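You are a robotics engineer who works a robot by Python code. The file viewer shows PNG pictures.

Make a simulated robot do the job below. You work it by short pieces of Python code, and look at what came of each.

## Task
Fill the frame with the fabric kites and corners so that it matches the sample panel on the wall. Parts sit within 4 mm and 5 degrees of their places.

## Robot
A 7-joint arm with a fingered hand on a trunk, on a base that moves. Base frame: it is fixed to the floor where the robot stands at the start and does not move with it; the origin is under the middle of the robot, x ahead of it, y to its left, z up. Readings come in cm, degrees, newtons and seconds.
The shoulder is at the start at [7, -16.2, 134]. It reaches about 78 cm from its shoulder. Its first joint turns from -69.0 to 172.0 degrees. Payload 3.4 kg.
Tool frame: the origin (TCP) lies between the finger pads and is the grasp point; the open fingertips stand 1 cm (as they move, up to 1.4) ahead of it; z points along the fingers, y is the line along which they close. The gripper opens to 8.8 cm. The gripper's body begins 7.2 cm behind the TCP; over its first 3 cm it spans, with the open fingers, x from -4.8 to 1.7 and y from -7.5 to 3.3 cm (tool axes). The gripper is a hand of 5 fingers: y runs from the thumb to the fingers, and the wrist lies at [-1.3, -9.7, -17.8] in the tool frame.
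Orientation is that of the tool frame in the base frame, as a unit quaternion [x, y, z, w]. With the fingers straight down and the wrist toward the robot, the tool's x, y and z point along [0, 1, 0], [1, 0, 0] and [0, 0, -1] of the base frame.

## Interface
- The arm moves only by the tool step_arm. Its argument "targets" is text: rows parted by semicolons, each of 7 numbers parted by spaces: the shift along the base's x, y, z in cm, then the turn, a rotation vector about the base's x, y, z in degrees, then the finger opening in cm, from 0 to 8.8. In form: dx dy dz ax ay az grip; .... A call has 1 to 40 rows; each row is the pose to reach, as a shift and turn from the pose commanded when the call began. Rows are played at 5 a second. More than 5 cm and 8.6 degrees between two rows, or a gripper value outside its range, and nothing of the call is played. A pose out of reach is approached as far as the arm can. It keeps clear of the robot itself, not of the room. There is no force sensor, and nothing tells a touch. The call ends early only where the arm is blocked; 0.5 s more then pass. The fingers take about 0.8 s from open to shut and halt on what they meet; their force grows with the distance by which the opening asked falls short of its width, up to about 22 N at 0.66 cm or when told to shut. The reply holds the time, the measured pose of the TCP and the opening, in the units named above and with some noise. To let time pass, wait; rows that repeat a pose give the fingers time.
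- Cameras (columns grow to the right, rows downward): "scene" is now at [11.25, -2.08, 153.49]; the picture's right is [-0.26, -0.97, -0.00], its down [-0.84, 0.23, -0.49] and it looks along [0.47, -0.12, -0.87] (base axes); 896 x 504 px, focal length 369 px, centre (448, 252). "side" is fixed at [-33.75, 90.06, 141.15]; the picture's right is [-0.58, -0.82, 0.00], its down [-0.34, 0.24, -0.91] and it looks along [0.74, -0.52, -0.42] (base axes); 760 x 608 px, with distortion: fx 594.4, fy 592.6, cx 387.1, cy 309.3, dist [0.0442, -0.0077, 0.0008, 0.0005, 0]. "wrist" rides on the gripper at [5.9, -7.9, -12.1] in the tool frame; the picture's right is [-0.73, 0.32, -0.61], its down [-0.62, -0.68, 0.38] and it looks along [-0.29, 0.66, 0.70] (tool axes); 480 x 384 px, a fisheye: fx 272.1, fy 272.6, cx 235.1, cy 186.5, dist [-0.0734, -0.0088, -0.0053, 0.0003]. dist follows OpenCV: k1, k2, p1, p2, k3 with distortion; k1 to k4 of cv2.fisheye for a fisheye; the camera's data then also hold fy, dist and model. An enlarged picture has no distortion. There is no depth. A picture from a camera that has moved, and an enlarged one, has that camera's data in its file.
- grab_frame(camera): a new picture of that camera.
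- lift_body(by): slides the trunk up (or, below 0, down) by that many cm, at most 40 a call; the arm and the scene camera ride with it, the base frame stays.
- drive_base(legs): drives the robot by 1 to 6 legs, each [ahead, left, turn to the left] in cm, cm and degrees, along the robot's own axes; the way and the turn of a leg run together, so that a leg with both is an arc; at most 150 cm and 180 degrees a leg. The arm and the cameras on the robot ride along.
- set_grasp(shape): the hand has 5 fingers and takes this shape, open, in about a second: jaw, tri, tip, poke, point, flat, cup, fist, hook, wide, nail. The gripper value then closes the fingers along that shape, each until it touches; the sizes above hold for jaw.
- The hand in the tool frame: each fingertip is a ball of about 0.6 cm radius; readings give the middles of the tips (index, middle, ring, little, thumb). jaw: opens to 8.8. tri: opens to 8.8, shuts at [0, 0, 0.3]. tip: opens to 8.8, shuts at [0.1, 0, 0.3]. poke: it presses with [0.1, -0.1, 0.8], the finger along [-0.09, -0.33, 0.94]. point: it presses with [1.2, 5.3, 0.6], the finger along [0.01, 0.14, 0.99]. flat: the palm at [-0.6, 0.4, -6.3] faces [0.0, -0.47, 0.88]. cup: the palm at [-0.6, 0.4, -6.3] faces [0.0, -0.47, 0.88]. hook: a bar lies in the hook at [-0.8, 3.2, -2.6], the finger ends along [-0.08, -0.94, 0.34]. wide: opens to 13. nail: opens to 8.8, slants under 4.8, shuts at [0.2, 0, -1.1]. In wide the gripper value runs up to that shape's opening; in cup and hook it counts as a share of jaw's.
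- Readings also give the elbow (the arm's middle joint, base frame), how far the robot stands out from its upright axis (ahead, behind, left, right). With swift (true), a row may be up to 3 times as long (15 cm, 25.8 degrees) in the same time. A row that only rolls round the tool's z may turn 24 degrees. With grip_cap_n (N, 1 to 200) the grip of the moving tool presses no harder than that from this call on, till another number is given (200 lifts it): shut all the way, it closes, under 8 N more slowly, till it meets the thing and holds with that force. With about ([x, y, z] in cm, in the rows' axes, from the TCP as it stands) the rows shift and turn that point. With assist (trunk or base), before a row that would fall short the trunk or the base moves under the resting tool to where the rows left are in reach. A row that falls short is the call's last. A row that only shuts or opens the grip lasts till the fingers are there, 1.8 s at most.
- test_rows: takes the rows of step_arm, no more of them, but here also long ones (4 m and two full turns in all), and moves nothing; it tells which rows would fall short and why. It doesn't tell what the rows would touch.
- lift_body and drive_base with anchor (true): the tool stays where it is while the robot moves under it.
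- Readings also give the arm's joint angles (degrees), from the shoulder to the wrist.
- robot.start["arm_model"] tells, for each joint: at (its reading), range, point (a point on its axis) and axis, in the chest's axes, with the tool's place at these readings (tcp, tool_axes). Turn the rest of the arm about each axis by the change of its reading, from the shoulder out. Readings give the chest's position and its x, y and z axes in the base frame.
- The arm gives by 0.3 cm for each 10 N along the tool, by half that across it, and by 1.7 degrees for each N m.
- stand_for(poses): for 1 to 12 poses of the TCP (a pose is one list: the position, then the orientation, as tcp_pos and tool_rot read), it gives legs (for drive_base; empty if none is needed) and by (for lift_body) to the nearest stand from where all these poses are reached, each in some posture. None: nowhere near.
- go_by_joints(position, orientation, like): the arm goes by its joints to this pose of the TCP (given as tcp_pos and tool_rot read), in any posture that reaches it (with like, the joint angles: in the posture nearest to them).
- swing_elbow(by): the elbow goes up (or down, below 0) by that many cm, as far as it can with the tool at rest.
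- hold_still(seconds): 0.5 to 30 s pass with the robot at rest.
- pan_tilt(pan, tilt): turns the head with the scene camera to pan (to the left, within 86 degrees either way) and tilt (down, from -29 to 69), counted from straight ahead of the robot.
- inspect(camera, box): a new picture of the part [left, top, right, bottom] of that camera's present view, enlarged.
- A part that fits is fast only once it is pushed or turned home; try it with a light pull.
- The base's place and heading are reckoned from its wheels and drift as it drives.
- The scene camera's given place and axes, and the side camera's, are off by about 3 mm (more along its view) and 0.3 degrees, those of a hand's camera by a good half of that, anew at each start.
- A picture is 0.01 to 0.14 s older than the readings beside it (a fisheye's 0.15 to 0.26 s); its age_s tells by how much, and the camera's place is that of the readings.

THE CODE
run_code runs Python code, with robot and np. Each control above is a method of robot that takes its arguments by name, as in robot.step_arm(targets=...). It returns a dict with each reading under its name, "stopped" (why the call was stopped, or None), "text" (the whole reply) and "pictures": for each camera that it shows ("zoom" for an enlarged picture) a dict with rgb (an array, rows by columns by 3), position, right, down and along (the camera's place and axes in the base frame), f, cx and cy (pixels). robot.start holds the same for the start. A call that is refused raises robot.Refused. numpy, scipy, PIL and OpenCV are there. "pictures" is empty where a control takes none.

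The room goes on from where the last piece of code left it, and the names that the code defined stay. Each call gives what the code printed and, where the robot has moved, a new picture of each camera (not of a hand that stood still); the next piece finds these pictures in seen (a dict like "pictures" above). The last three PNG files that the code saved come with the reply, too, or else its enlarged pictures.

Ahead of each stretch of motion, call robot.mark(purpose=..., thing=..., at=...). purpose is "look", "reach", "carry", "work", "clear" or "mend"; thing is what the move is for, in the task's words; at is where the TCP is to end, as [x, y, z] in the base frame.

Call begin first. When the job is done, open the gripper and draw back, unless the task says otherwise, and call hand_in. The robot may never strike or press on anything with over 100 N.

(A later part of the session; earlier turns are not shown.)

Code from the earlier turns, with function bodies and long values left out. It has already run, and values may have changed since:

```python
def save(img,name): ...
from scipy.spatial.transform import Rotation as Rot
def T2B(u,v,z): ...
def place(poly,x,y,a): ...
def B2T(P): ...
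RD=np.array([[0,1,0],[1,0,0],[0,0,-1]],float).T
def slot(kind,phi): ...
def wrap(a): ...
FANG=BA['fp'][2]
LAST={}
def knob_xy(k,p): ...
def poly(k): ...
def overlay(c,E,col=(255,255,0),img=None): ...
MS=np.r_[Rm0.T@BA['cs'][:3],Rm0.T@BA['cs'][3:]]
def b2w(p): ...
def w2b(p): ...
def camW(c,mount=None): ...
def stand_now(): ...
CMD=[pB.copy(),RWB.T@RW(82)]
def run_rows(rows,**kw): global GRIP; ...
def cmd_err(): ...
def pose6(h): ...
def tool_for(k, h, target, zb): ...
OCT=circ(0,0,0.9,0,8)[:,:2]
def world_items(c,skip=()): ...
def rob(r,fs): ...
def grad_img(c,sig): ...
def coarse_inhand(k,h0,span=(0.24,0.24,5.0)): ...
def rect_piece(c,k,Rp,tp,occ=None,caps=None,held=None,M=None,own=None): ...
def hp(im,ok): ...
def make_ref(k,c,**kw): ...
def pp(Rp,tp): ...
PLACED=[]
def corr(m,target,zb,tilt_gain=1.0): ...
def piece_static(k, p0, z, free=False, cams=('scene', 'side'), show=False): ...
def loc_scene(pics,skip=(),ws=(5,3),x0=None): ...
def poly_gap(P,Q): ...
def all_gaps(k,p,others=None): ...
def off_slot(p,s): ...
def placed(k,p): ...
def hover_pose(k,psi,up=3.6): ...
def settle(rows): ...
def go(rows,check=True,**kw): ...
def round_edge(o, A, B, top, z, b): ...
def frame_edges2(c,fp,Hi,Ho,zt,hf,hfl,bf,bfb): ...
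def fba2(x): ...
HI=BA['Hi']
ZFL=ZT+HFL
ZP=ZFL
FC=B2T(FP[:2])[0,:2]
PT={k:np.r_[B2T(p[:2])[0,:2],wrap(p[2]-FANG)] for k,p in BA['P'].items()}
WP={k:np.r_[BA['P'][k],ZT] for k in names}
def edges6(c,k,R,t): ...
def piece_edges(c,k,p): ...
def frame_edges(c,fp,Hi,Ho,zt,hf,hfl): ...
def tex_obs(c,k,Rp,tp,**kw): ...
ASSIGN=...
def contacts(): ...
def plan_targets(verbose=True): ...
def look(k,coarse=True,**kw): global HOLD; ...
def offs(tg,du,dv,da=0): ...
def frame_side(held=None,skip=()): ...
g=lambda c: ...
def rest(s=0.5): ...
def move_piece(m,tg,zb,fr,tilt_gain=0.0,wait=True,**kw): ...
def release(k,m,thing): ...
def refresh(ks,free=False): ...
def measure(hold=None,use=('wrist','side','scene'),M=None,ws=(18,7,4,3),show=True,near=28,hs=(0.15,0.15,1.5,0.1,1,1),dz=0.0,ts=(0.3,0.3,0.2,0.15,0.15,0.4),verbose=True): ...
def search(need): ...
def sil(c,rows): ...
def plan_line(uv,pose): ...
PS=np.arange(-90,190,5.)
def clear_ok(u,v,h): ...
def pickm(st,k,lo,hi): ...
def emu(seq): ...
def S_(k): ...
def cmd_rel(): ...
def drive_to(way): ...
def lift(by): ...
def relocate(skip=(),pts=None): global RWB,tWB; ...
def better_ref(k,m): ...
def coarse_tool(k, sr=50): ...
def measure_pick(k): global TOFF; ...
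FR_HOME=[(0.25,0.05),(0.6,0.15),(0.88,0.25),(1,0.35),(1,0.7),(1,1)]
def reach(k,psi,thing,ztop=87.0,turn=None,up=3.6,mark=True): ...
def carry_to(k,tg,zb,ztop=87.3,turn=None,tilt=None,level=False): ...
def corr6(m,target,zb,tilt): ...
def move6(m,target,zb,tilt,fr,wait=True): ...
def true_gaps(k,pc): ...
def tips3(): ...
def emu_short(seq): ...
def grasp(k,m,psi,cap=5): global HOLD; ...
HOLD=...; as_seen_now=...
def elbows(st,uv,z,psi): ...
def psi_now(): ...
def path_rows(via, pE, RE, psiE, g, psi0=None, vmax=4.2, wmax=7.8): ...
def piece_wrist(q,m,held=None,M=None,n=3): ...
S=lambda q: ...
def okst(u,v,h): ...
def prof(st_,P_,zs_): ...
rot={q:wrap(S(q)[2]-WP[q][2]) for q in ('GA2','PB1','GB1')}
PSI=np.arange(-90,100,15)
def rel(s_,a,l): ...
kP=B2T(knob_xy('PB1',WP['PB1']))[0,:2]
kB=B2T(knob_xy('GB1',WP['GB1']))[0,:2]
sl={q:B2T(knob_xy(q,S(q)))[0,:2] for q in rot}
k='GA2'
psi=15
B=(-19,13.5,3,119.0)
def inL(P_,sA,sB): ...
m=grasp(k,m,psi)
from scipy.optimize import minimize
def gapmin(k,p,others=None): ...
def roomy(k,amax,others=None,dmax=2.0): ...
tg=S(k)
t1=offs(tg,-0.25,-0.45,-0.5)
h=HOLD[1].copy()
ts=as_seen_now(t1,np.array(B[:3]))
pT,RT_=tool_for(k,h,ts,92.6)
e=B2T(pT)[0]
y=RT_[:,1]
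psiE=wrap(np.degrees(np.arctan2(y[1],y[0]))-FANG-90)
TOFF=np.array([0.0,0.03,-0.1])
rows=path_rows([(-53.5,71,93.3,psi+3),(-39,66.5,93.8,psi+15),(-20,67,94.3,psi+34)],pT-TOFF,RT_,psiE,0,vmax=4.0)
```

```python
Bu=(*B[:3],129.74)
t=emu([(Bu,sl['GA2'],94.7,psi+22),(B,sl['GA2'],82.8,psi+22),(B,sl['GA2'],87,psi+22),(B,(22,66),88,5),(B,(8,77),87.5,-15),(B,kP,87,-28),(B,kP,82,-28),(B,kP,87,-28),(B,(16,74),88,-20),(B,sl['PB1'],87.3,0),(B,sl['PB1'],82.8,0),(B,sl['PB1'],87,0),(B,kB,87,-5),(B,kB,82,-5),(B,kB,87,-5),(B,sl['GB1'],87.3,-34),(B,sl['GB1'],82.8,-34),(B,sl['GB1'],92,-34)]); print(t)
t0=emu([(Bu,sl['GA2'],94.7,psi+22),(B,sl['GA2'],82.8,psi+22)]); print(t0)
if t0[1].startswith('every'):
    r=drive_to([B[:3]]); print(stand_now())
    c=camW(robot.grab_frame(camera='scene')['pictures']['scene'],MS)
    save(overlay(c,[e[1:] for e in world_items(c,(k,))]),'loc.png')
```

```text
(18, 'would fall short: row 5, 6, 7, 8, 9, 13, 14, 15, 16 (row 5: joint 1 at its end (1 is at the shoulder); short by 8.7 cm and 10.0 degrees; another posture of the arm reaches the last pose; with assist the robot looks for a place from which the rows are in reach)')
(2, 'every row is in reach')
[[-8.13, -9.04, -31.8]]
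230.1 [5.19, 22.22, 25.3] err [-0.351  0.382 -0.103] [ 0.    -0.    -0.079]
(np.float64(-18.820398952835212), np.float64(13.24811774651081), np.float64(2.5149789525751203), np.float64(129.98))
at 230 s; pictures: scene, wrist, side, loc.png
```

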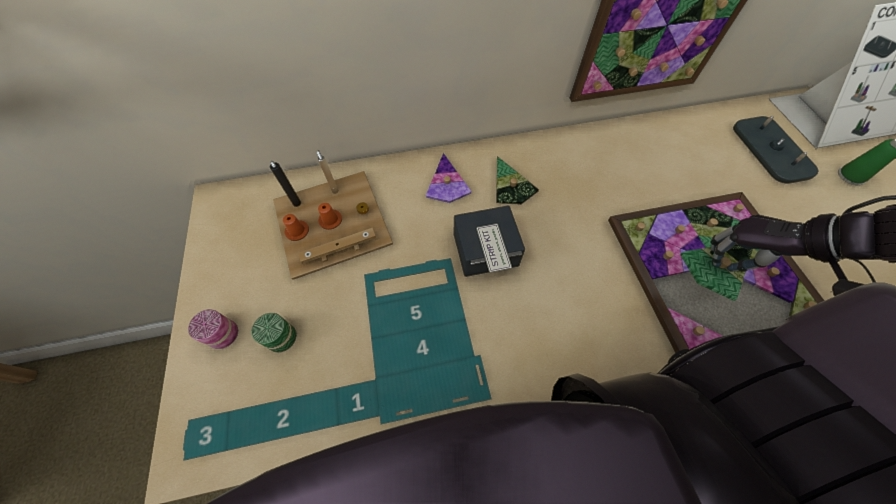

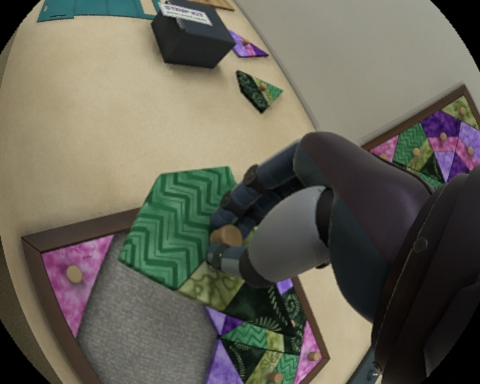

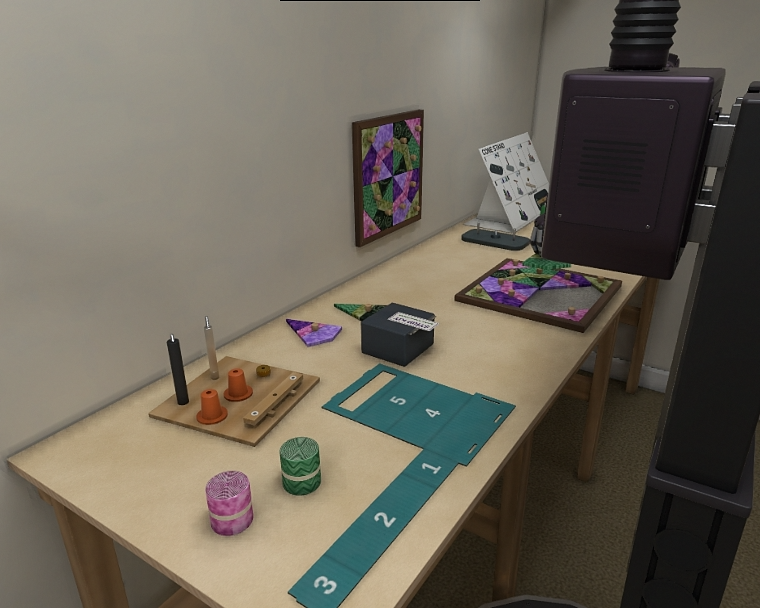

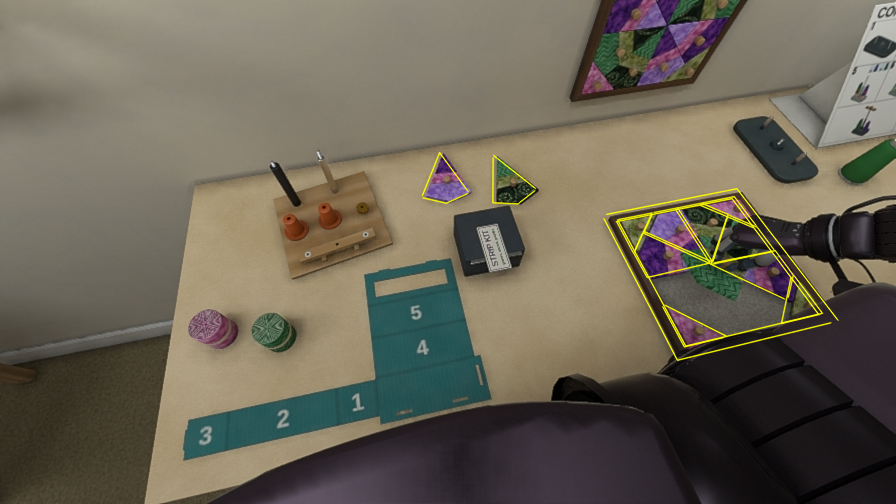

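```python
relocate(skip=(k,),pts=[T2B(40,47,81),T2B(0,79,80.5)])
TOFF=RWB@cmd_err()[0]+[0.05,0.03,-0.08]
for q in ('PA1','PB2','PA2','CP2','CO1','GA1','GB2'):
    p=piece_static(q,WP[q],ZP,cams=('side',))
    if p is not None: print('   stored',off_slot(WP[q],S(q)),'side',off_slot(p,S(q)))
t=b2w(CMD[0])+TOFF; R=RWB@CMD[1]@RD.T; Rp,tp=pose6(HOLD[1]); pc=pp(R@Rp,t+R@tp); print(pc,off_slot(pc,tg))
```

```text
head camera [ 0.054  0.165 -0.086 -0.011  0.004  0.721] n 98 med 0.18 inl 0.84
head camera [ 0.117  0.297 -0.129 -0.032 -0.034  0.674] n 294 med 0.1 inl 0.93
stand [-18.922  13.447   3.189 129.98 ]
PA1 [ 59.801 -13.418 269.489  80.748  -0.      0.001] n [108] med 0.05
   stored [0.055 0.2   0.68 ] side [0.034 0.204 0.72 ]
PB2 [ 66.423 -16.522 223.753  80.749  -0.001  -0.001] n [114] med 0.06
   stored [ 0.168  0.037 -0.069] side [ 0.12   0.042 -0.016]
PA2 [ 59.165 -32.694 447.946  80.749  -0.001  -0.001] n [97] med 0.07
   stored [-0.009 -0.073 -0.913] side [-0.016 -0.014 -0.823]
CP2 [ 44.4   -16.6   156.247  80.749  -0.001   0.   ] n [33] med 0.06
   stored [ 0.078 -0.061 -0.034] side [ 0.078 -0.062 -0.022]
CO1 [  52.778  -38.097 -113.672   80.749   -0.001   -0.001] n [30] med 0.07
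   stored [ 0.03  -0.059 -0.077] side [ 0.036 -0.052  0.059]
GA1 [ 65.953 -29.969 133.313  80.749  -0.001  -0.001] n [74] med 0.05
   stored [-0.052 -0.108 -0.509] side [-0.093 -0.066 -0.456]
GB2 [ 69.079 -23.292 178.802  80.749  -0.001  -0.001] n [83] med 0.05
   stored [ 0.051  0.021 -0.023] side [0.028 0.061 0.033]
[ 52.29  -15.466 -46.654  92.517   0.071  -0.141] [-0.782 -0.172 -0.423]
at 230 s; pictures: loc.png
```

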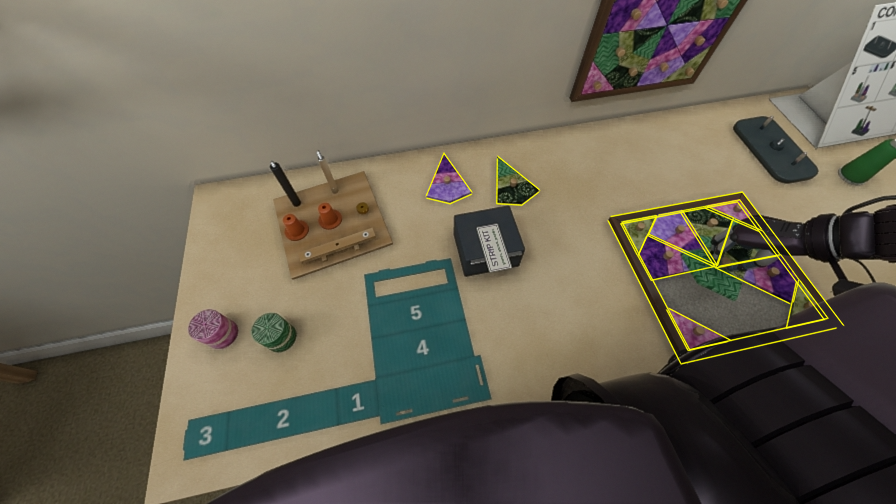

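```python
for q,o in (('PA1',(0.04,0.203,0.71)),('PB2',(0.14,0.04,-0.04)),('PA2',(-0.012,-0.04,-0.86)),('GA1',(-0.075,-0.085,-0.48)),('GB2',(0.04,0.045,0.0))): placed(q,offs(S(q),*o))
P=place(poly(k),*pc[:3]); print({q:round(poly_gap(P,OCT+knob_xy(q,WP[q])),2) for q in ('CP2','PA1','PA2')})
lift(-9.2); rest()
TOFF=RWB@cmd_err()[0]+[0.05,0.03,-0.08]
m=look(k,use=('wrist','scene')); print(m['ok'])
```

```text
{'CP2': np.float64(0.69), 'PA1': np.float64(3.46), 'PA2': np.float64(9.3)}
231.8 [5.36, 21.97, 120.78] err [-0.351  0.462  0.027] [ 0.    -0.    -0.079]
 fit: wr/world/edge n306 0.12 95%; wr/world/tex n386 0.19 99%; wr/held/tex n158 0.11 100%; wr/held/edge n299 0.18 94%; sc/world/edge n281 0.19 88%; sc/held/tex n40 0.87 57%; sc/held/edge n81 0.89 56%;
 tool - commanded [-0.222  0.331 -0.158  0.003 -0.063 -0.065] in hand [  -0.075   -0.53  -109.406   -2.135    1.098    0.331]
 piece [ 52.345 -15.581 -51.336  83.26    0.302   1.043]
 hand camera alone, minus all [ 0.005 -0.003 -0.046 -0.     0.132 -0.179]
 off slot [-0.655 -0.162 -5.105] gaps {'left': -0.743, 'CP2': -0.712, 'PA1': 0.049} corners over the felt [2.366 2.509 2.602 2.626]
True
at 232 s; pictures: scene, wrist, side, m.png
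```

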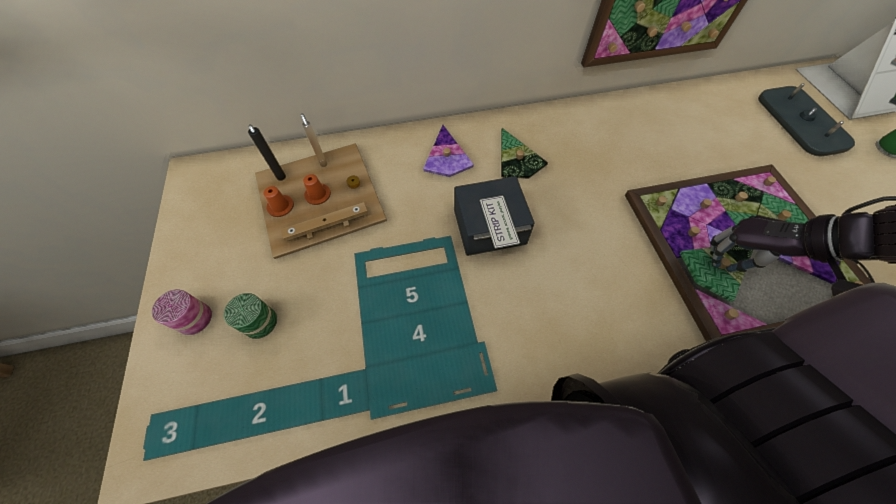

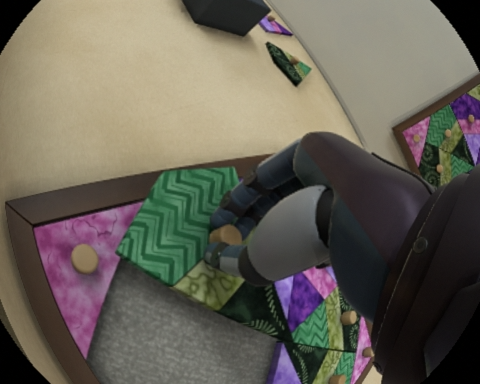

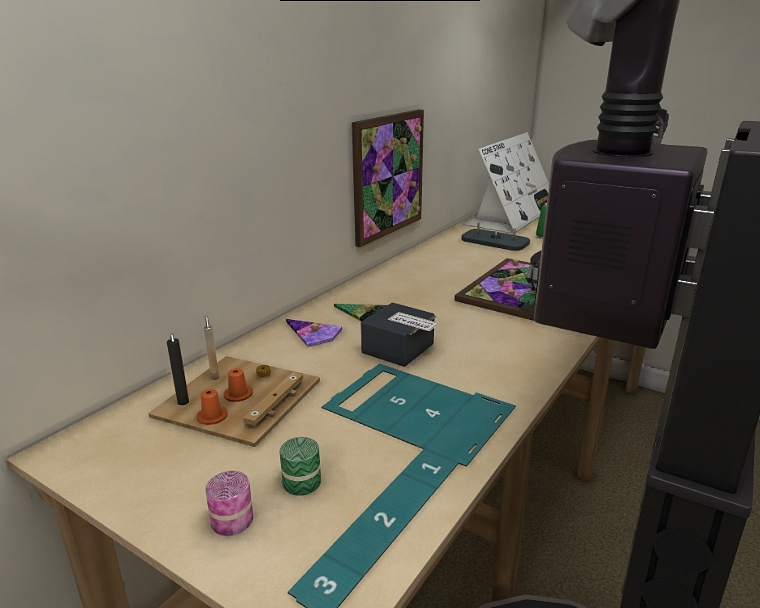

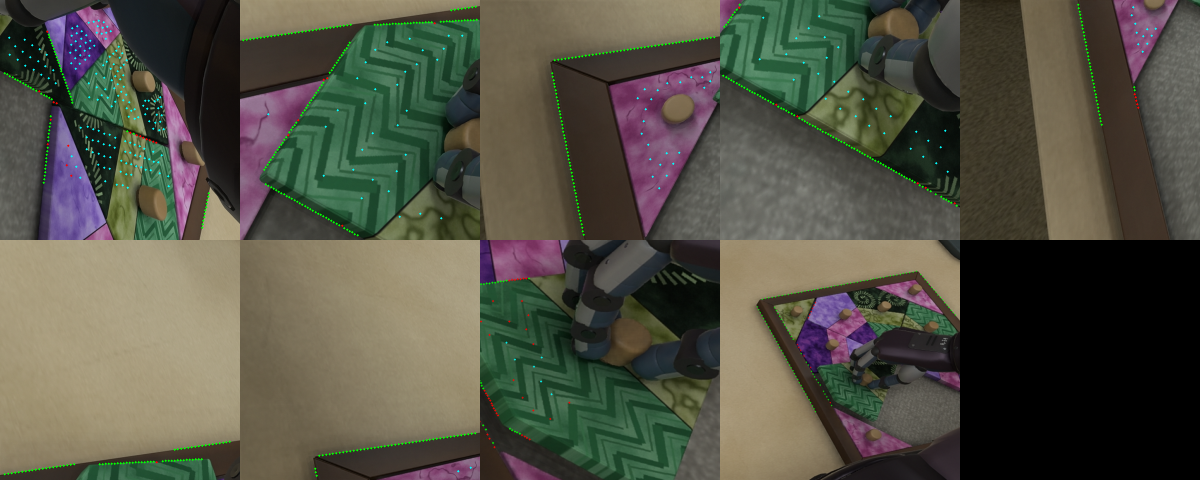

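```python
TOFF=np.array([-0.222,0.331,-0.158])
def dip(tg_,tau):
    a=np.radians(tg_[2]); return tau*np.array([-np.sin(a),np.cos(a)])
t1=offs(tg,-0.1,-0.45,-1.0); print(all_gaps(k,t1))
FR6=[(0.45,0.06,0.4),(0.85,0.18,0.8),(1,0.38,1),(1,0.6,1),(1,0.8,1),(1,0.94,1),(1,1,1)]
move6(m,t1,ZFL+0.95,dip(t1,4.0),FR6)
m=look(k,use=('wrist','scene')); print(m['ok']); true_gaps(k,m['piece'])
```

```text
{'left': -0.049, 'GA1': 0.774, 'CP2': -0.286, 'PA1': 0.673}
 shift [-0.014 -0.754 -1.538] turn [2.738 1.608 4.082]
t 234.2 tcp [52.18, -15.52, 83.94] grip 0.86 q [-27.7, 95.3, -38.1, 64.7, 10.2, 52.7, 54.7] err [-0.367  0.556 -0.075] [-0.169 -0.062 -0.02 ]
 fit: wr/world/edge n287 0.10 96%; wr/world/tex n336 0.14 99%; wr/held/tex n196 0.12 100%; wr/held/edge n290 0.22 90%; sc/world/edge n235 0.11 95%; sc/held/tex n34 0.26 100%; sc/held/edge n72 0.36 97%;
 tool - commanded [-0.179  0.376 -0.203 -0.028 -0.08  -0.077] in hand [  -0.049   -0.54  -106.211   -2.157    2.105    0.867]
 piece [ 52.342 -16.14  -44.037  81.633   2.9     3.837]
 hand camera alone, minus all [ 0.001  0.001 -0.009 -0.001  0.007 -0.042]
 off slot [-0.136 -0.367  2.194] gaps {'left': -0.18, 'GB2': 0.623, 'GA1': 0.305, 'CP2': -0.275, 'PA2': 0.628, 'PB2': 0.649, 'PA1': 0.522} corners over the felt [0.102 1.128 1.367 1.237]
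True
 underside corners: to side wall [13.824 -0.172  0.06   4.322] to far/near wall [14.202 13.687  7.88   3.925] over the rim [-0.8    0.225  0.465  0.334] {'CP2': np.float64(-0.255), 'PA1': np.float64(0.539)}
at 235 s; pictures: scene, wrist, side, m.png
```

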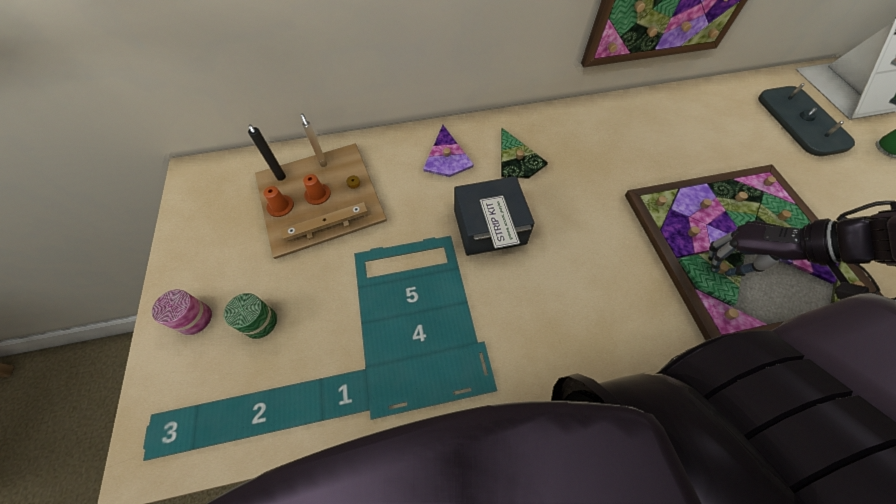

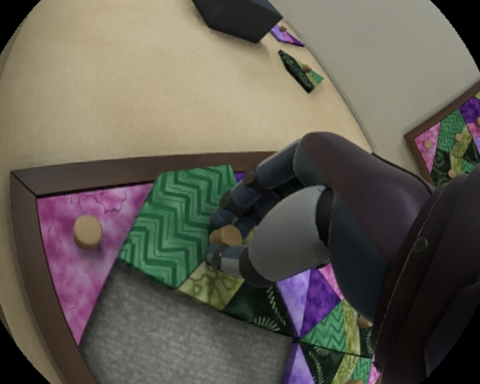

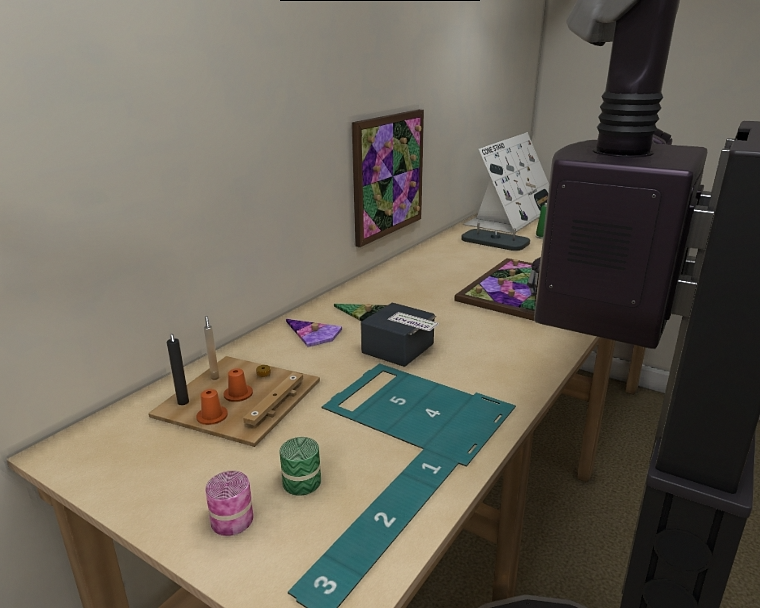

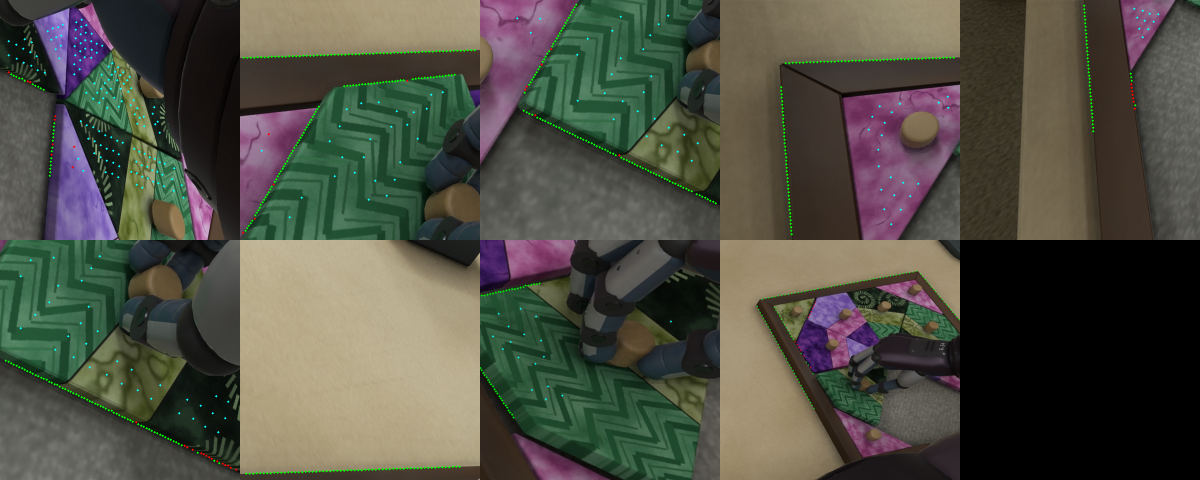

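```python
def piece_path(m,keys):
    # keys: piece poses (x,y,ang,zb,tiltx,tilty), one per row
    Rp,tp=pose6(m['piece']); rows=[]
    for key in keys:
        Rn,tn=pose6(key); Rr=Rn@Rp.T
        rows.append([*(RWB.T@(tn+Rr@(m['p']-tp)-m['p'])),*(RWB.T@np.degrees(Rot.from_matrix(Rr).as_rotvec())),0])
    return np.array(rows)
def blend(pc,t,zb,tilt,fr):
    return [np.r_[pc[:2]+a*(t[:2]-pc[:2]),pc[2]+a*wrap(t[2]-pc[2]),pc[3]+b*(zb-pc[3]),pc[4:6]+c*(np.array(tilt)-pc[4:6])] for a,b,c in fr]
t2=offs(tg,0.42,-0.02,-0.5); print(all_gaps(k,t2))
pc=m['piece']
keys=blend(pc,t2,ZFL+0.33,dip(t2,0.3),[(0.3,-0.05,0.05),(0.7,-0.07,0.08),(0.95,-0.05,0.1),(1,0.05,0.2),(1,0.4,0.5),(1,0.8,0.85),(1,1,1)])
rows=piece_path(m,keys); print(rows)
if go(rows):
    rest(); m=look(k,use=('wrist','scene')); print(m['ok']); true_gaps(k,m['piece'])
```

```text
{'left': 0.49, 'GB2': 0.443, 'GA1': 0.26, 'CP2': 0.417, 'PA2': 0.144, 'PB2': 0.435, 'PA1': 0.292}
[[ 0.157 -0.102  0.026 -0.184 -0.145 -0.806  0.   ]
 [ 0.372 -0.241  0.036 -0.332 -0.205 -1.88   0.   ]
 [ 0.506 -0.329  0.024 -0.427 -0.248 -2.551  0.   ]
 [ 0.519 -0.337 -0.035 -0.688 -0.616 -2.687  0.   ]
 [ 0.477 -0.307 -0.24  -1.445 -1.738 -2.69   0.   ]
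 [ 0.429 -0.272 -0.477 -2.329 -3.048 -2.693  0.   ]
 [ 0.408 -0.258 -0.595 -2.708 -3.609 -2.694  0.   ]]
t 236.2 tcp [52.69, -15.99, 83.36] grip 0.86 q [-26.1, 96.9, -42.9, 68.6, 18.5, 46.5, 48.0] err [-0.265  0.344 -0.06 ] [0.266 0.129 0.019]
 fit: wr/world/edge n324 0.08 89%; wr/world/tex n376 0.13 100%; wr/held/tex n174 0.11 100%; wr/held/edge n162 0.19 75%; sc/world/edge n278 0.08 96%; sc/held/tex n36 0.10 100%; sc/held/edge n44 0.58 80%;
 tool - commanded [-0.086  0.37  -0.139  0.207  0.198 -0.021] in hand [  -0.048   -0.535 -106.223   -2.159    2.327    0.895]
 piece [ 52.947 -16.525 -46.664  81.136   0.54    0.691]
 hand camera alone, minus all [-0.     0.004 -0.017 -0.007 -0.002 -0.048]
 off slot [ 0.442  0.056 -0.433] gaps {'left': 0.514, 'GB2': 0.356, 'GA1': 0.173, 'CP2': 0.491, 'PA2': 0.071, 'PB2': 0.348, 'PA1': 0.222} corners over the felt [0.245 0.429 0.476 0.454]
True
 underside corners: to side wall [14.092  0.559  0.515  4.597] to far/near wall [14.248 14.338  8.538  4.394] over the rim [-0.657 -0.473 -0.427 -0.448] {'CP2': np.float64(0.491), 'PA1': np.float64(0.222)}
at 237 s; pictures: scene, wrist, side, m.png
```

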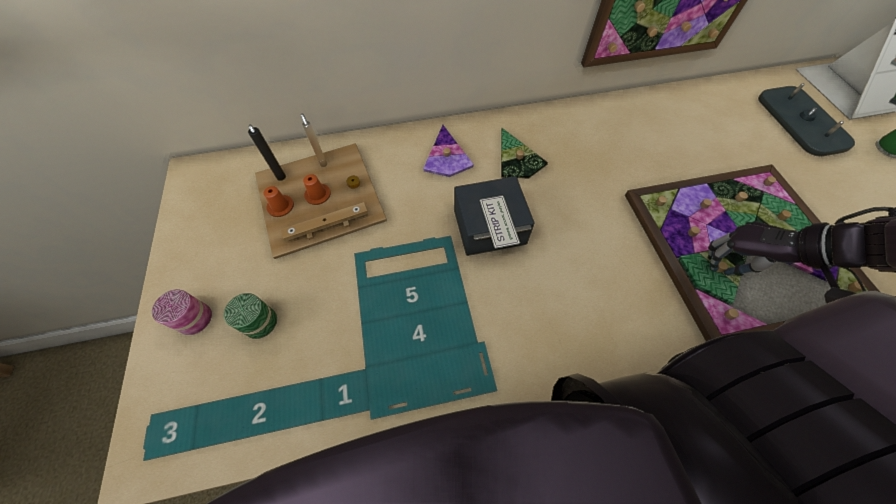

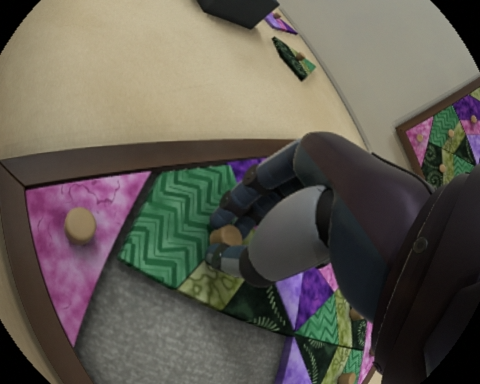

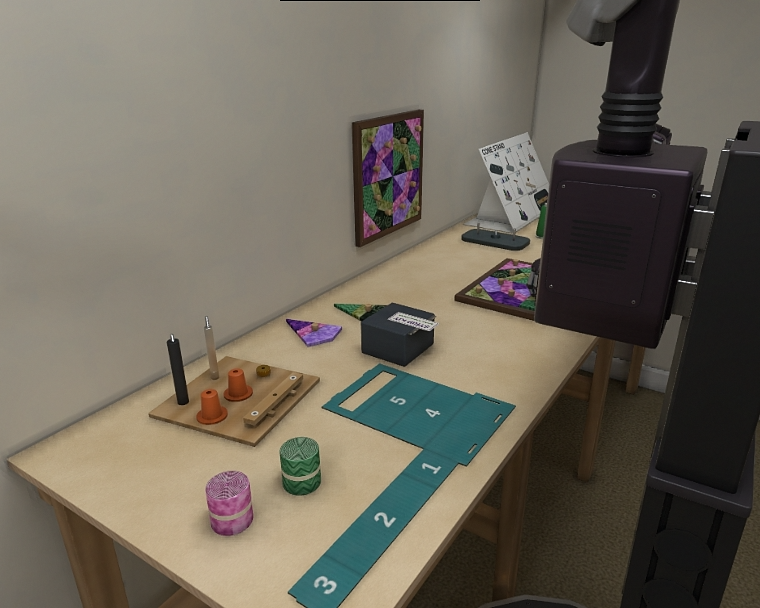

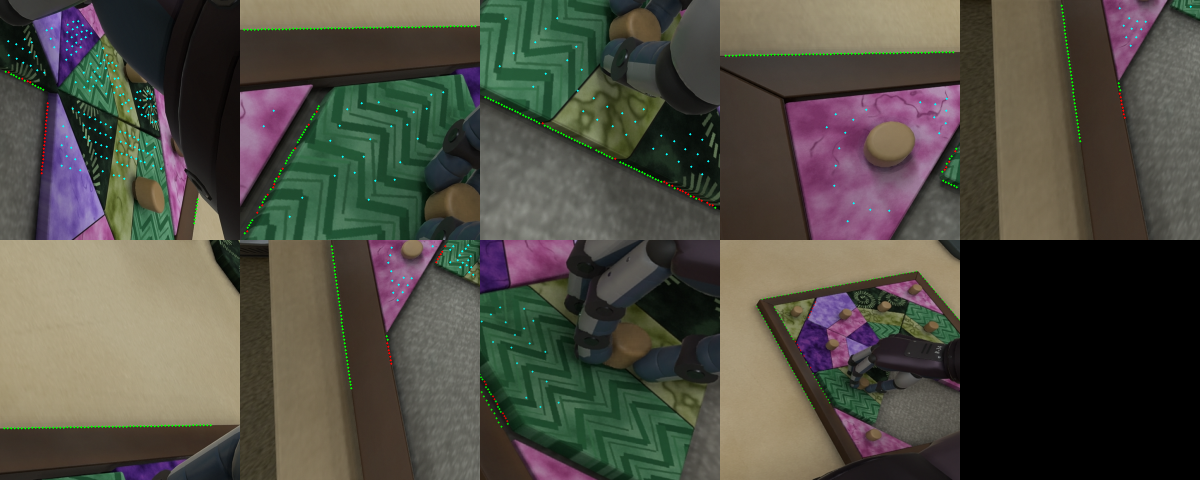

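```python
t3=offs(tg,0.0,0.19,0.3); print(all_gaps(k,t3))
move_piece(m,t3,ZFL-0.08,FR_HOME,0.8)
m=look(k,use=('wrist','scene')); print(m['ok'])
```

```text
{'left': 0.07, 'GB2': 0.362, 'GA1': 0.293, 'CP2': 0.286, 'PA2': 0.451, 'PB2': 0.271, 'PA1': 0.152}
 shift [-0.07   0.469 -0.475] turn [-0.422 -0.561  0.733]
t 238.2 tcp [52.68, -15.34, 82.94] grip 0.87 q [-25.8, 96.8, -43.0, 70.3, 18.7, 44.4, 46.5] err [-0.205  0.525 -0.005] [-0.049  0.169 -0.255]
 fit: wr/world/edge n271 0.10 91%; wr/world/tex n364 0.17 99%; wr/held/tex n186 0.13 100%; wr/held/edge n249 0.26 89%; sc/world/edge n232 0.06 95%; sc/held/tex n34 0.06 100%;
 tool - commanded [-0.115  0.367 -0.116 -0.088  0.109 -0.251] in hand [  -0.038   -0.534 -106.14    -2.119    2.288    0.653]
 piece [ 52.885 -16.071 -46.073  80.733   0.     -0.103]
 hand camera alone, minus all [ 0.001 -0.002 -0.002  0.003  0.033 -0.013]
 off slot [-0.003  0.163  0.157] gaps {'left': 0.076, 'GB2': 0.356, 'GA1': 0.254, 'CP2': 0.27, 'PA2': 0.412, 'PB2': 0.301, 'PA1': 0.166} corners over the felt [-0.004 -0.013 -0.023 -0.027]
True
at 239 s; pictures: scene, wrist, side, m.png
```

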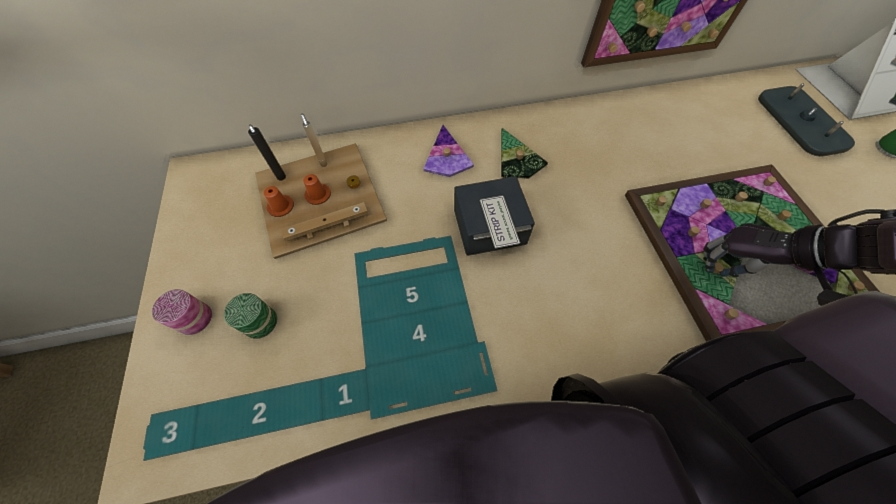

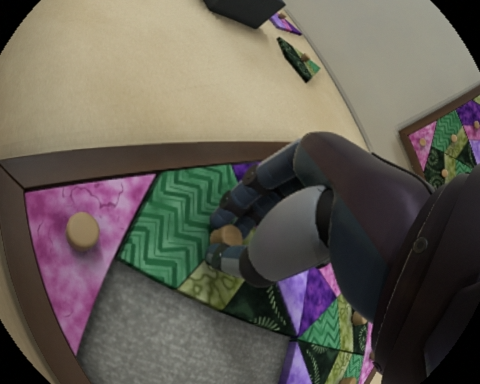

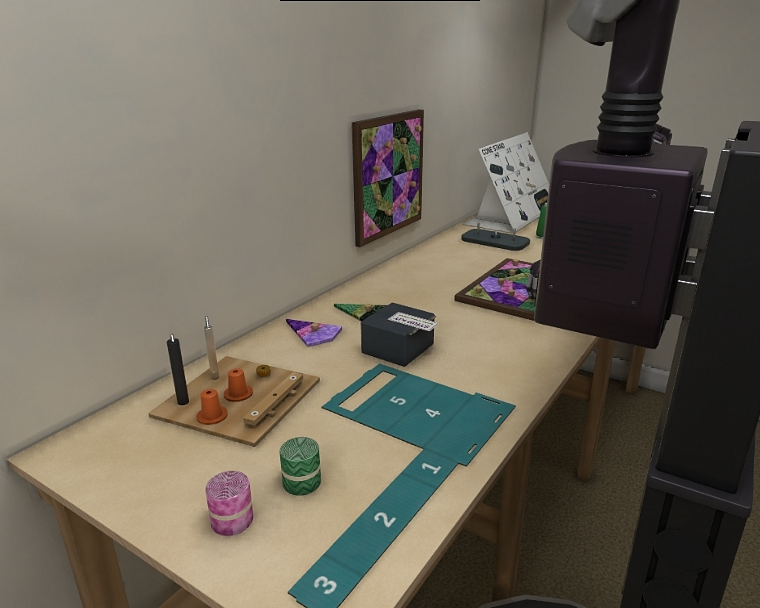

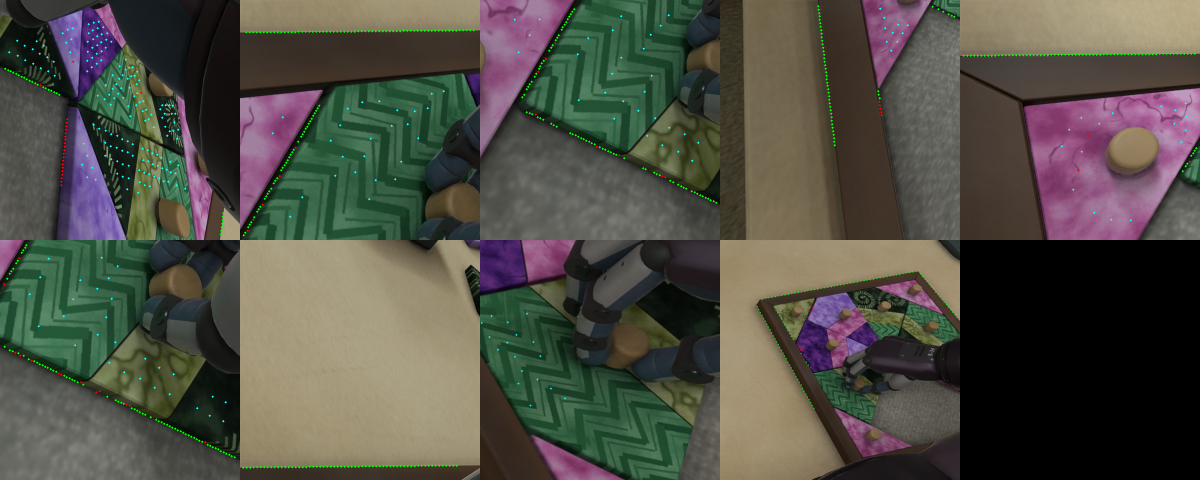

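```python
def release(k,m,thing):
    robot.mark(purpose='clear',thing=thing,at=[float(x) for x in CMD[0]+[0,0,4]])
    run_rows(np.array([[0,0,0,0,0,0,2.8]])); placed(k,m['piece'])
    p=piece_wrist(k,m)
    if p is not None: placed(k,p); print(' after letting go',off_slot(p,S(k)),all_gaps(k,p))
release(k,m,'green kite')
B=stand_now(); print(B,LAST['joint angles'])
for q in ('PB1','GB1'):
    print('  ',q,'pick ',np.interp(PSI,PS,prof(B,PT[q],(82,88))).round()); print('  ',q,'place',np.interp(PSI+rot[q],PS,prof(B,slot(q,ASSIGN[q]),(83,88)),left=-50).round())
tail=[(B,kP,87,-28),(B,kP,82,-28),(B,kP,87,-28),(B,(16,74),88,-20),(B,sl['PB1'],87.3,0),(B,sl['PB1'],82.8,0)]
for via in ([((22,66),88,5),((8,77),87.5,-15)],[((30,55),88,-15),((18,70),88,-28),((6,78),87.5,-28)],[((25,62),88,35),((8,77),87.5,20)],[((36,46),88,-20),((18,70),88,-40)],[((20,62),92,0)]):
    print(via,emu_short([(B,sl['GA2'],87,38)]+[(B,*v) for v in via]+tail))
```

```text
GA2 stored [-0.003  0.163  0.157] hand camera [0.045 0.212 0.016] n [17, 28] med 0.49
 after letting go [0.045 0.212 0.016] {'left': 0.133, 'GB2': 0.299, 'GA1': 0.233, 'CP2': 0.343, 'PA2': 0.391, 'PB2': 0.242, 'PA1': 0.104}
(np.float64(-19.00566341581162), np.float64(13.481510940458282), np.float64(3.1869116357420353), np.float64(120.77)) [-25.8, 96.7, -43.0, 70.4, 18.7, 44.3, 46.4]
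   PB1 pick  [-50. -50. -50.   9.  23.  29.  29.  26.  15. -50. -50. -50. -50.]
   PB1 place [ 27.  25.  27.  26.  19. -50. -50. -50. -50. -50. -50. -50. -50.]
   GB1 pick  [-50.  12.  17.  23.  30.  38.  40.  33.  21. -50. -50. -50. -50.]
   GB1 place [-50. -50.  32.  25.  22.  24.  26.  24.  22.  19.  17.   7. -17.]
[((22, 66), 88, 5), ((8, 77), 87.5, -15)] would fall short: row 3, 4, 5, 6, 7, 8 (row 3: joint 5, 7 at its end (1 is at the shoulder); short by 7.5 cm and 9.0 degrees; another posture of the a
[((30, 55), 88, -15), ((18, 70), 88, -28), ((6, 78), 87.5, -28)] every row is in reach
[((25, 62), 88, 35), ((8, 77), 87.5, 20)] would fall short: row 4, 5, 6, 7, 8 (row 4: joint 5, 7 at its end (1 is at the shoulder); short by 10.1 cm and 33.0 degrees; another posture of the ar
[((36, 46), 88, -20), ((18, 70), 88, -40)] every row is in reach
[((20, 62), 92, 0)] would fall short: row 3, 4, 5, 6, 7 (row 3: joint 1, 2 at its end (1 is at the shoulder); short by 16.3 cm and 14.0 degrees; another posture of the ar
at 240 s; pictures: scene, wrist, side, 1405_zoom.png, 1406_zoom.png
```

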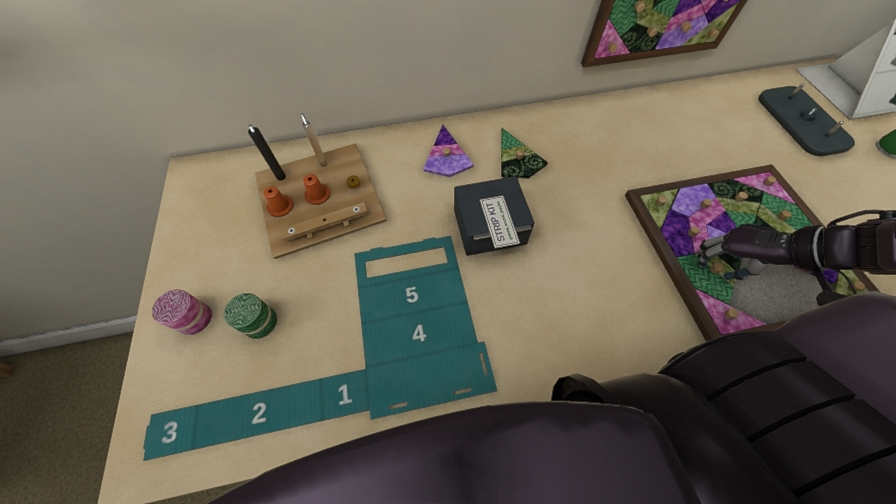

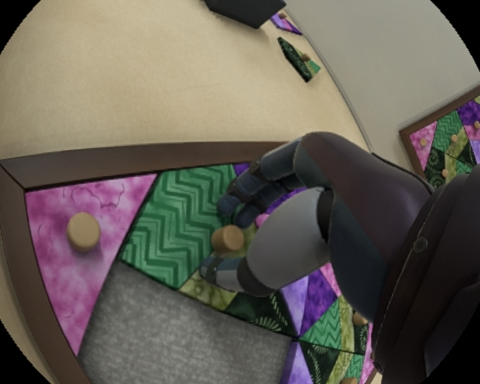

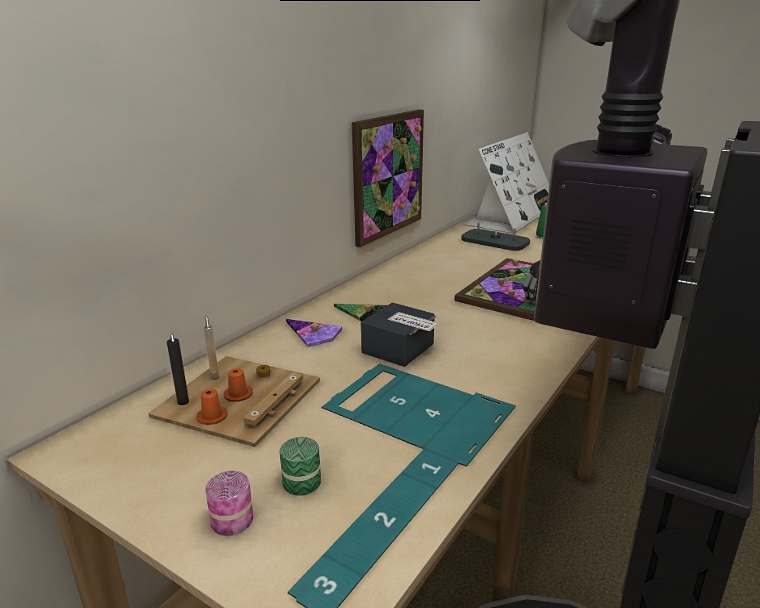

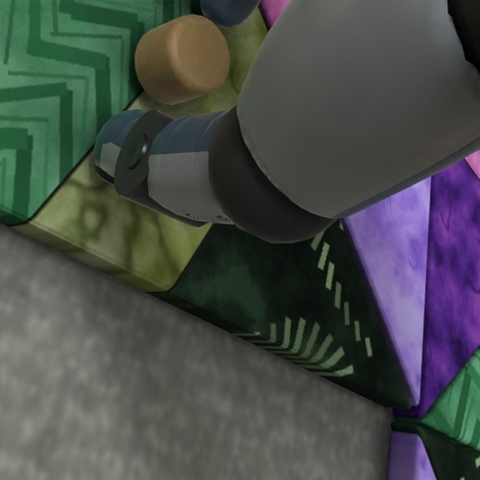

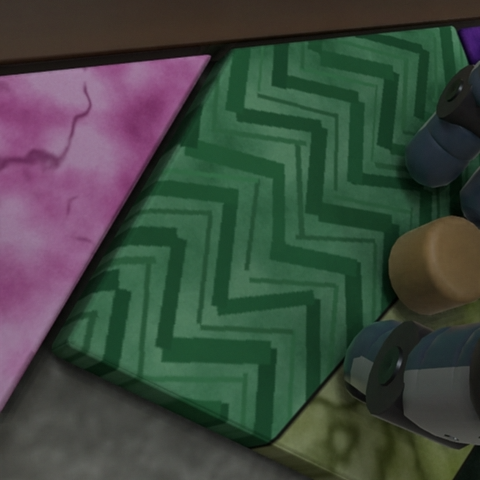

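```python
k='PB1'; psi=-30
TOFF=np.array([-0.15,0.4,-0.15])
c=B2T(b2w(CMD[0])+TOFF)[0]; a0=psi_now(); pH,RH=hover_pose(k,psi,3.6)
rows=path_rows([(c[0],c[1],85.3,a0-1),(c[0]-0.8,c[1]+2.5,87.5,a0-14),(30,54,88,-13),(18.5,69.5,88,-28),(6,77.5,87.5,-30)],pH-TOFF,RH,psi,3.2); print(len(rows))
robot.mark(purpose='reach',thing='light purple kite',at=[float(x) for x in w2b(pH-[0,0,3.6])])
if go(rows):
    rest(); TOFF=RWB@cmd_err()[0]+[0.05,0.03,-0.08]; m=measure_pick(k); print(m['ok'],B2T(b2w(LAST['elbow'])))
    if m['ok']: better_ref(k,m)
    print(m['p']-hover_pose(k,psi,0)[0])
```

```text
25
t 246.0 tcp [72.07, 35.95, 85.76] grip 2.98 q [58.3, 17.1, -57.7, 54.7, 19.4, -72.9, 68.2] err [-0.357  0.522 -0.027] [-0.226  0.259  0.102]
 coarse [-0.048 -0.013  0.   ] peak 9.4
 fit: wr/world/edge n255 0.39 90%; wr/world/tex n308 0.13 99%;
 tool - commanded [-0.328  0.54  -0.116 -0.114  0.211  0.124] in hand 
True [[  1.66   48.298 105.9  ]]
[-0.178  0.14   3.634]
at 247 s; pictures: scene, wrist, side, m.png
```

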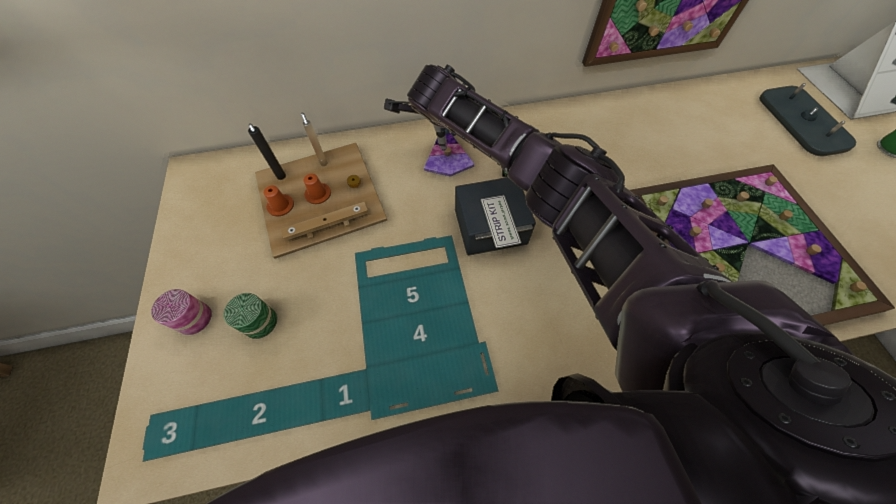

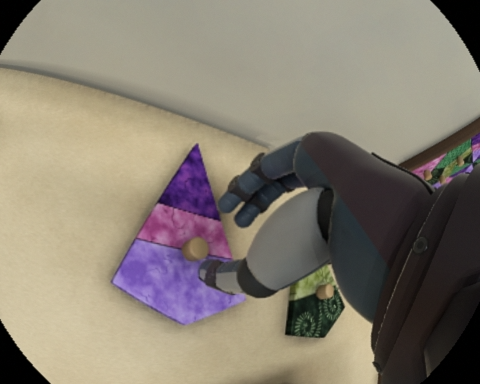

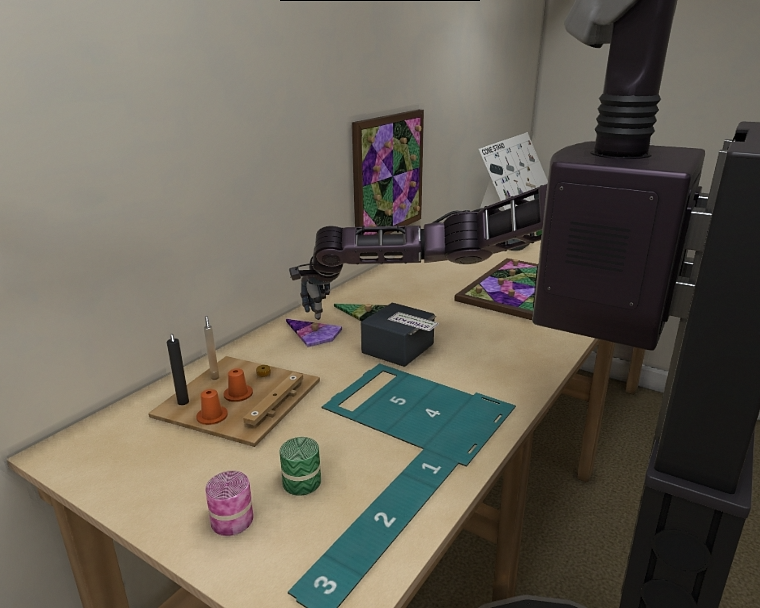

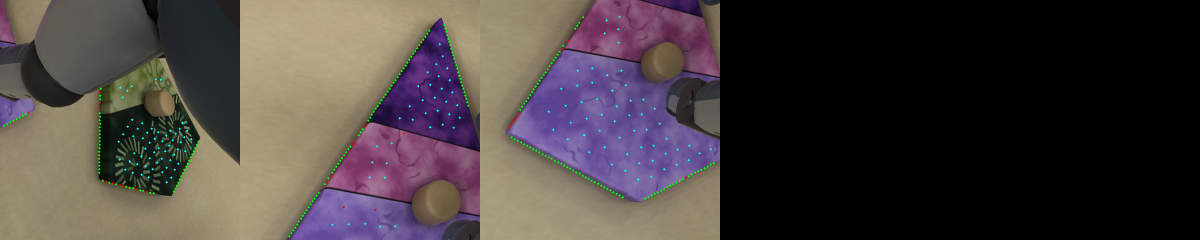

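```python
placed('GA2',offs(S('GA2'),0.01,0.175,0.12))
for q in ('GA2','PA2','CO1','PA1'):
    p=piece_static(q,WP[q],ZP,cams=('scene',))
    if p is not None: print('   stored',off_slot(WP[q],S(q)),'head',off_slot(p,S(q)))
roomy(k,3)
t=emu([(B,kP,82,psi),(B,kP,87,psi),(B,(6,79),87.5,-29),(B,(18,72),88,-24),(B,(33,55),88,-12),(B,sl['PB1'],87.3,-1.3),(B,sl['PB1'],82.8,-1.3),(B,sl['PB1'],87,-1.3),(B,(30,56),88,-10),(B,kB,87,-10),(B,kB,82,-10),(B,kB,87,-10),(B,(25,60),88,-25),(B,sl['GB1'],87.3,-39),(B,sl['GB1'],82.8,-39),(B,sl['GB1'],92,-39)]); print(t)
if t[1].startswith('every'):
    m=grasp(k,m,psi); print(m['ok'],HOLD)
```

```text
GA2 not seen
PA2 [ 59.117 -32.728 447.968  80.749  -0.002  -0.001] n [19] med 0.21
   stored [-0.012 -0.04  -0.86 ] head [-0.001 -0.072 -0.801]
CO1 not seen
PA1 not seen
-3.0 [-0.635  0.148] {'near': 0.128, 'GB2': 0.261, 'GA1': 0.124, 'CO1': 0.612, 'PA2': 0.183, 'PB2': 0.194, 'PA1': 0.29, 'GA2': 0.124}
-2.0 [-0.457  0.136] {'near': 0.15, 'GB2': 0.289, 'GA1': 0.151, 'CO1': 0.536, 'PA2': 0.207, 'PB2': 0.226, 'PA1': 0.359, 'GA2': 0.15}
-1.0 [-0.306  0.14 ] {'near': 0.19, 'GB2': 0.329, 'GA1': 0.188, 'CO1': 0.492, 'PA2': 0.242, 'PB2': 0.266, 'PA1': 0.414, 'GA2': 0.187}
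0.0 [-0.268  0.093] {'near': 0.182, 'GB2': 0.487, 'GA1': 0.344, 'CO1': 0.487, 'PA2': 0.187, 'PB2': 0.422, 'PA1': 0.52, 'GA2': 0.183}
1.0 [-0.283  0.086] {'near': 0.113, 'GB2': 0.654, 'GA1': 0.51, 'CO1': 0.458, 'PA2': 0.111, 'PB2': 0.591, 'PA1': 0.589, 'GA2': 0.115}
2.0 [-0.309  0.078] {'near': 0.045, 'GA1': 0.681, 'CO1': 0.436, 'PA2': 0.045, 'PB2': 0.766, 'PA1': 0.662, 'GA2': 0.043}
3.0 [-0.333  0.068] {'near': -0.024, 'CO1': 0.409, 'PA2': -0.021, 'PA1': 0.739, 'GA2': -0.024}
(16, 'every row is in reach')
 shift [ 0.18  -0.137 -3.634] turn [ 0.118 -0.209 -0.124]
t 249.5 tcp [72.16, 35.78, 82.18] grip 0.67 q [56.3, 14.6, -58.1, 47.5, 17.2, -65.9, 68.9] err [-0.447  0.488  0.027] [-0.14  -0.114  0.226]
[ 0.74  0.75  0.45 -0.73  0.8   0.26  0.   -1.39  0.37]
 fit: wr/held/tex n178 0.12 98%; wr/held/edge n167 0.65 68%; wr/world/edge n109 0.40 90%; wr/world/tex n104 0.15 100%;
 tool - commanded [-0.323  0.499 -0.084 -0.127 -0.028  0.028] in hand [ 0.281  0.174 24.186 -2.133 -0.093  0.122]
 piece [73.147 35.283 15.359 79.937 -0.086 -0.105]
 nominal angle 23.82
True ('PB1', array([ 0.281,  0.174, 24.186, -2.133, -0.093,  0.122]))
at 249 s; pictures: scene, wrist, side, m.png
```

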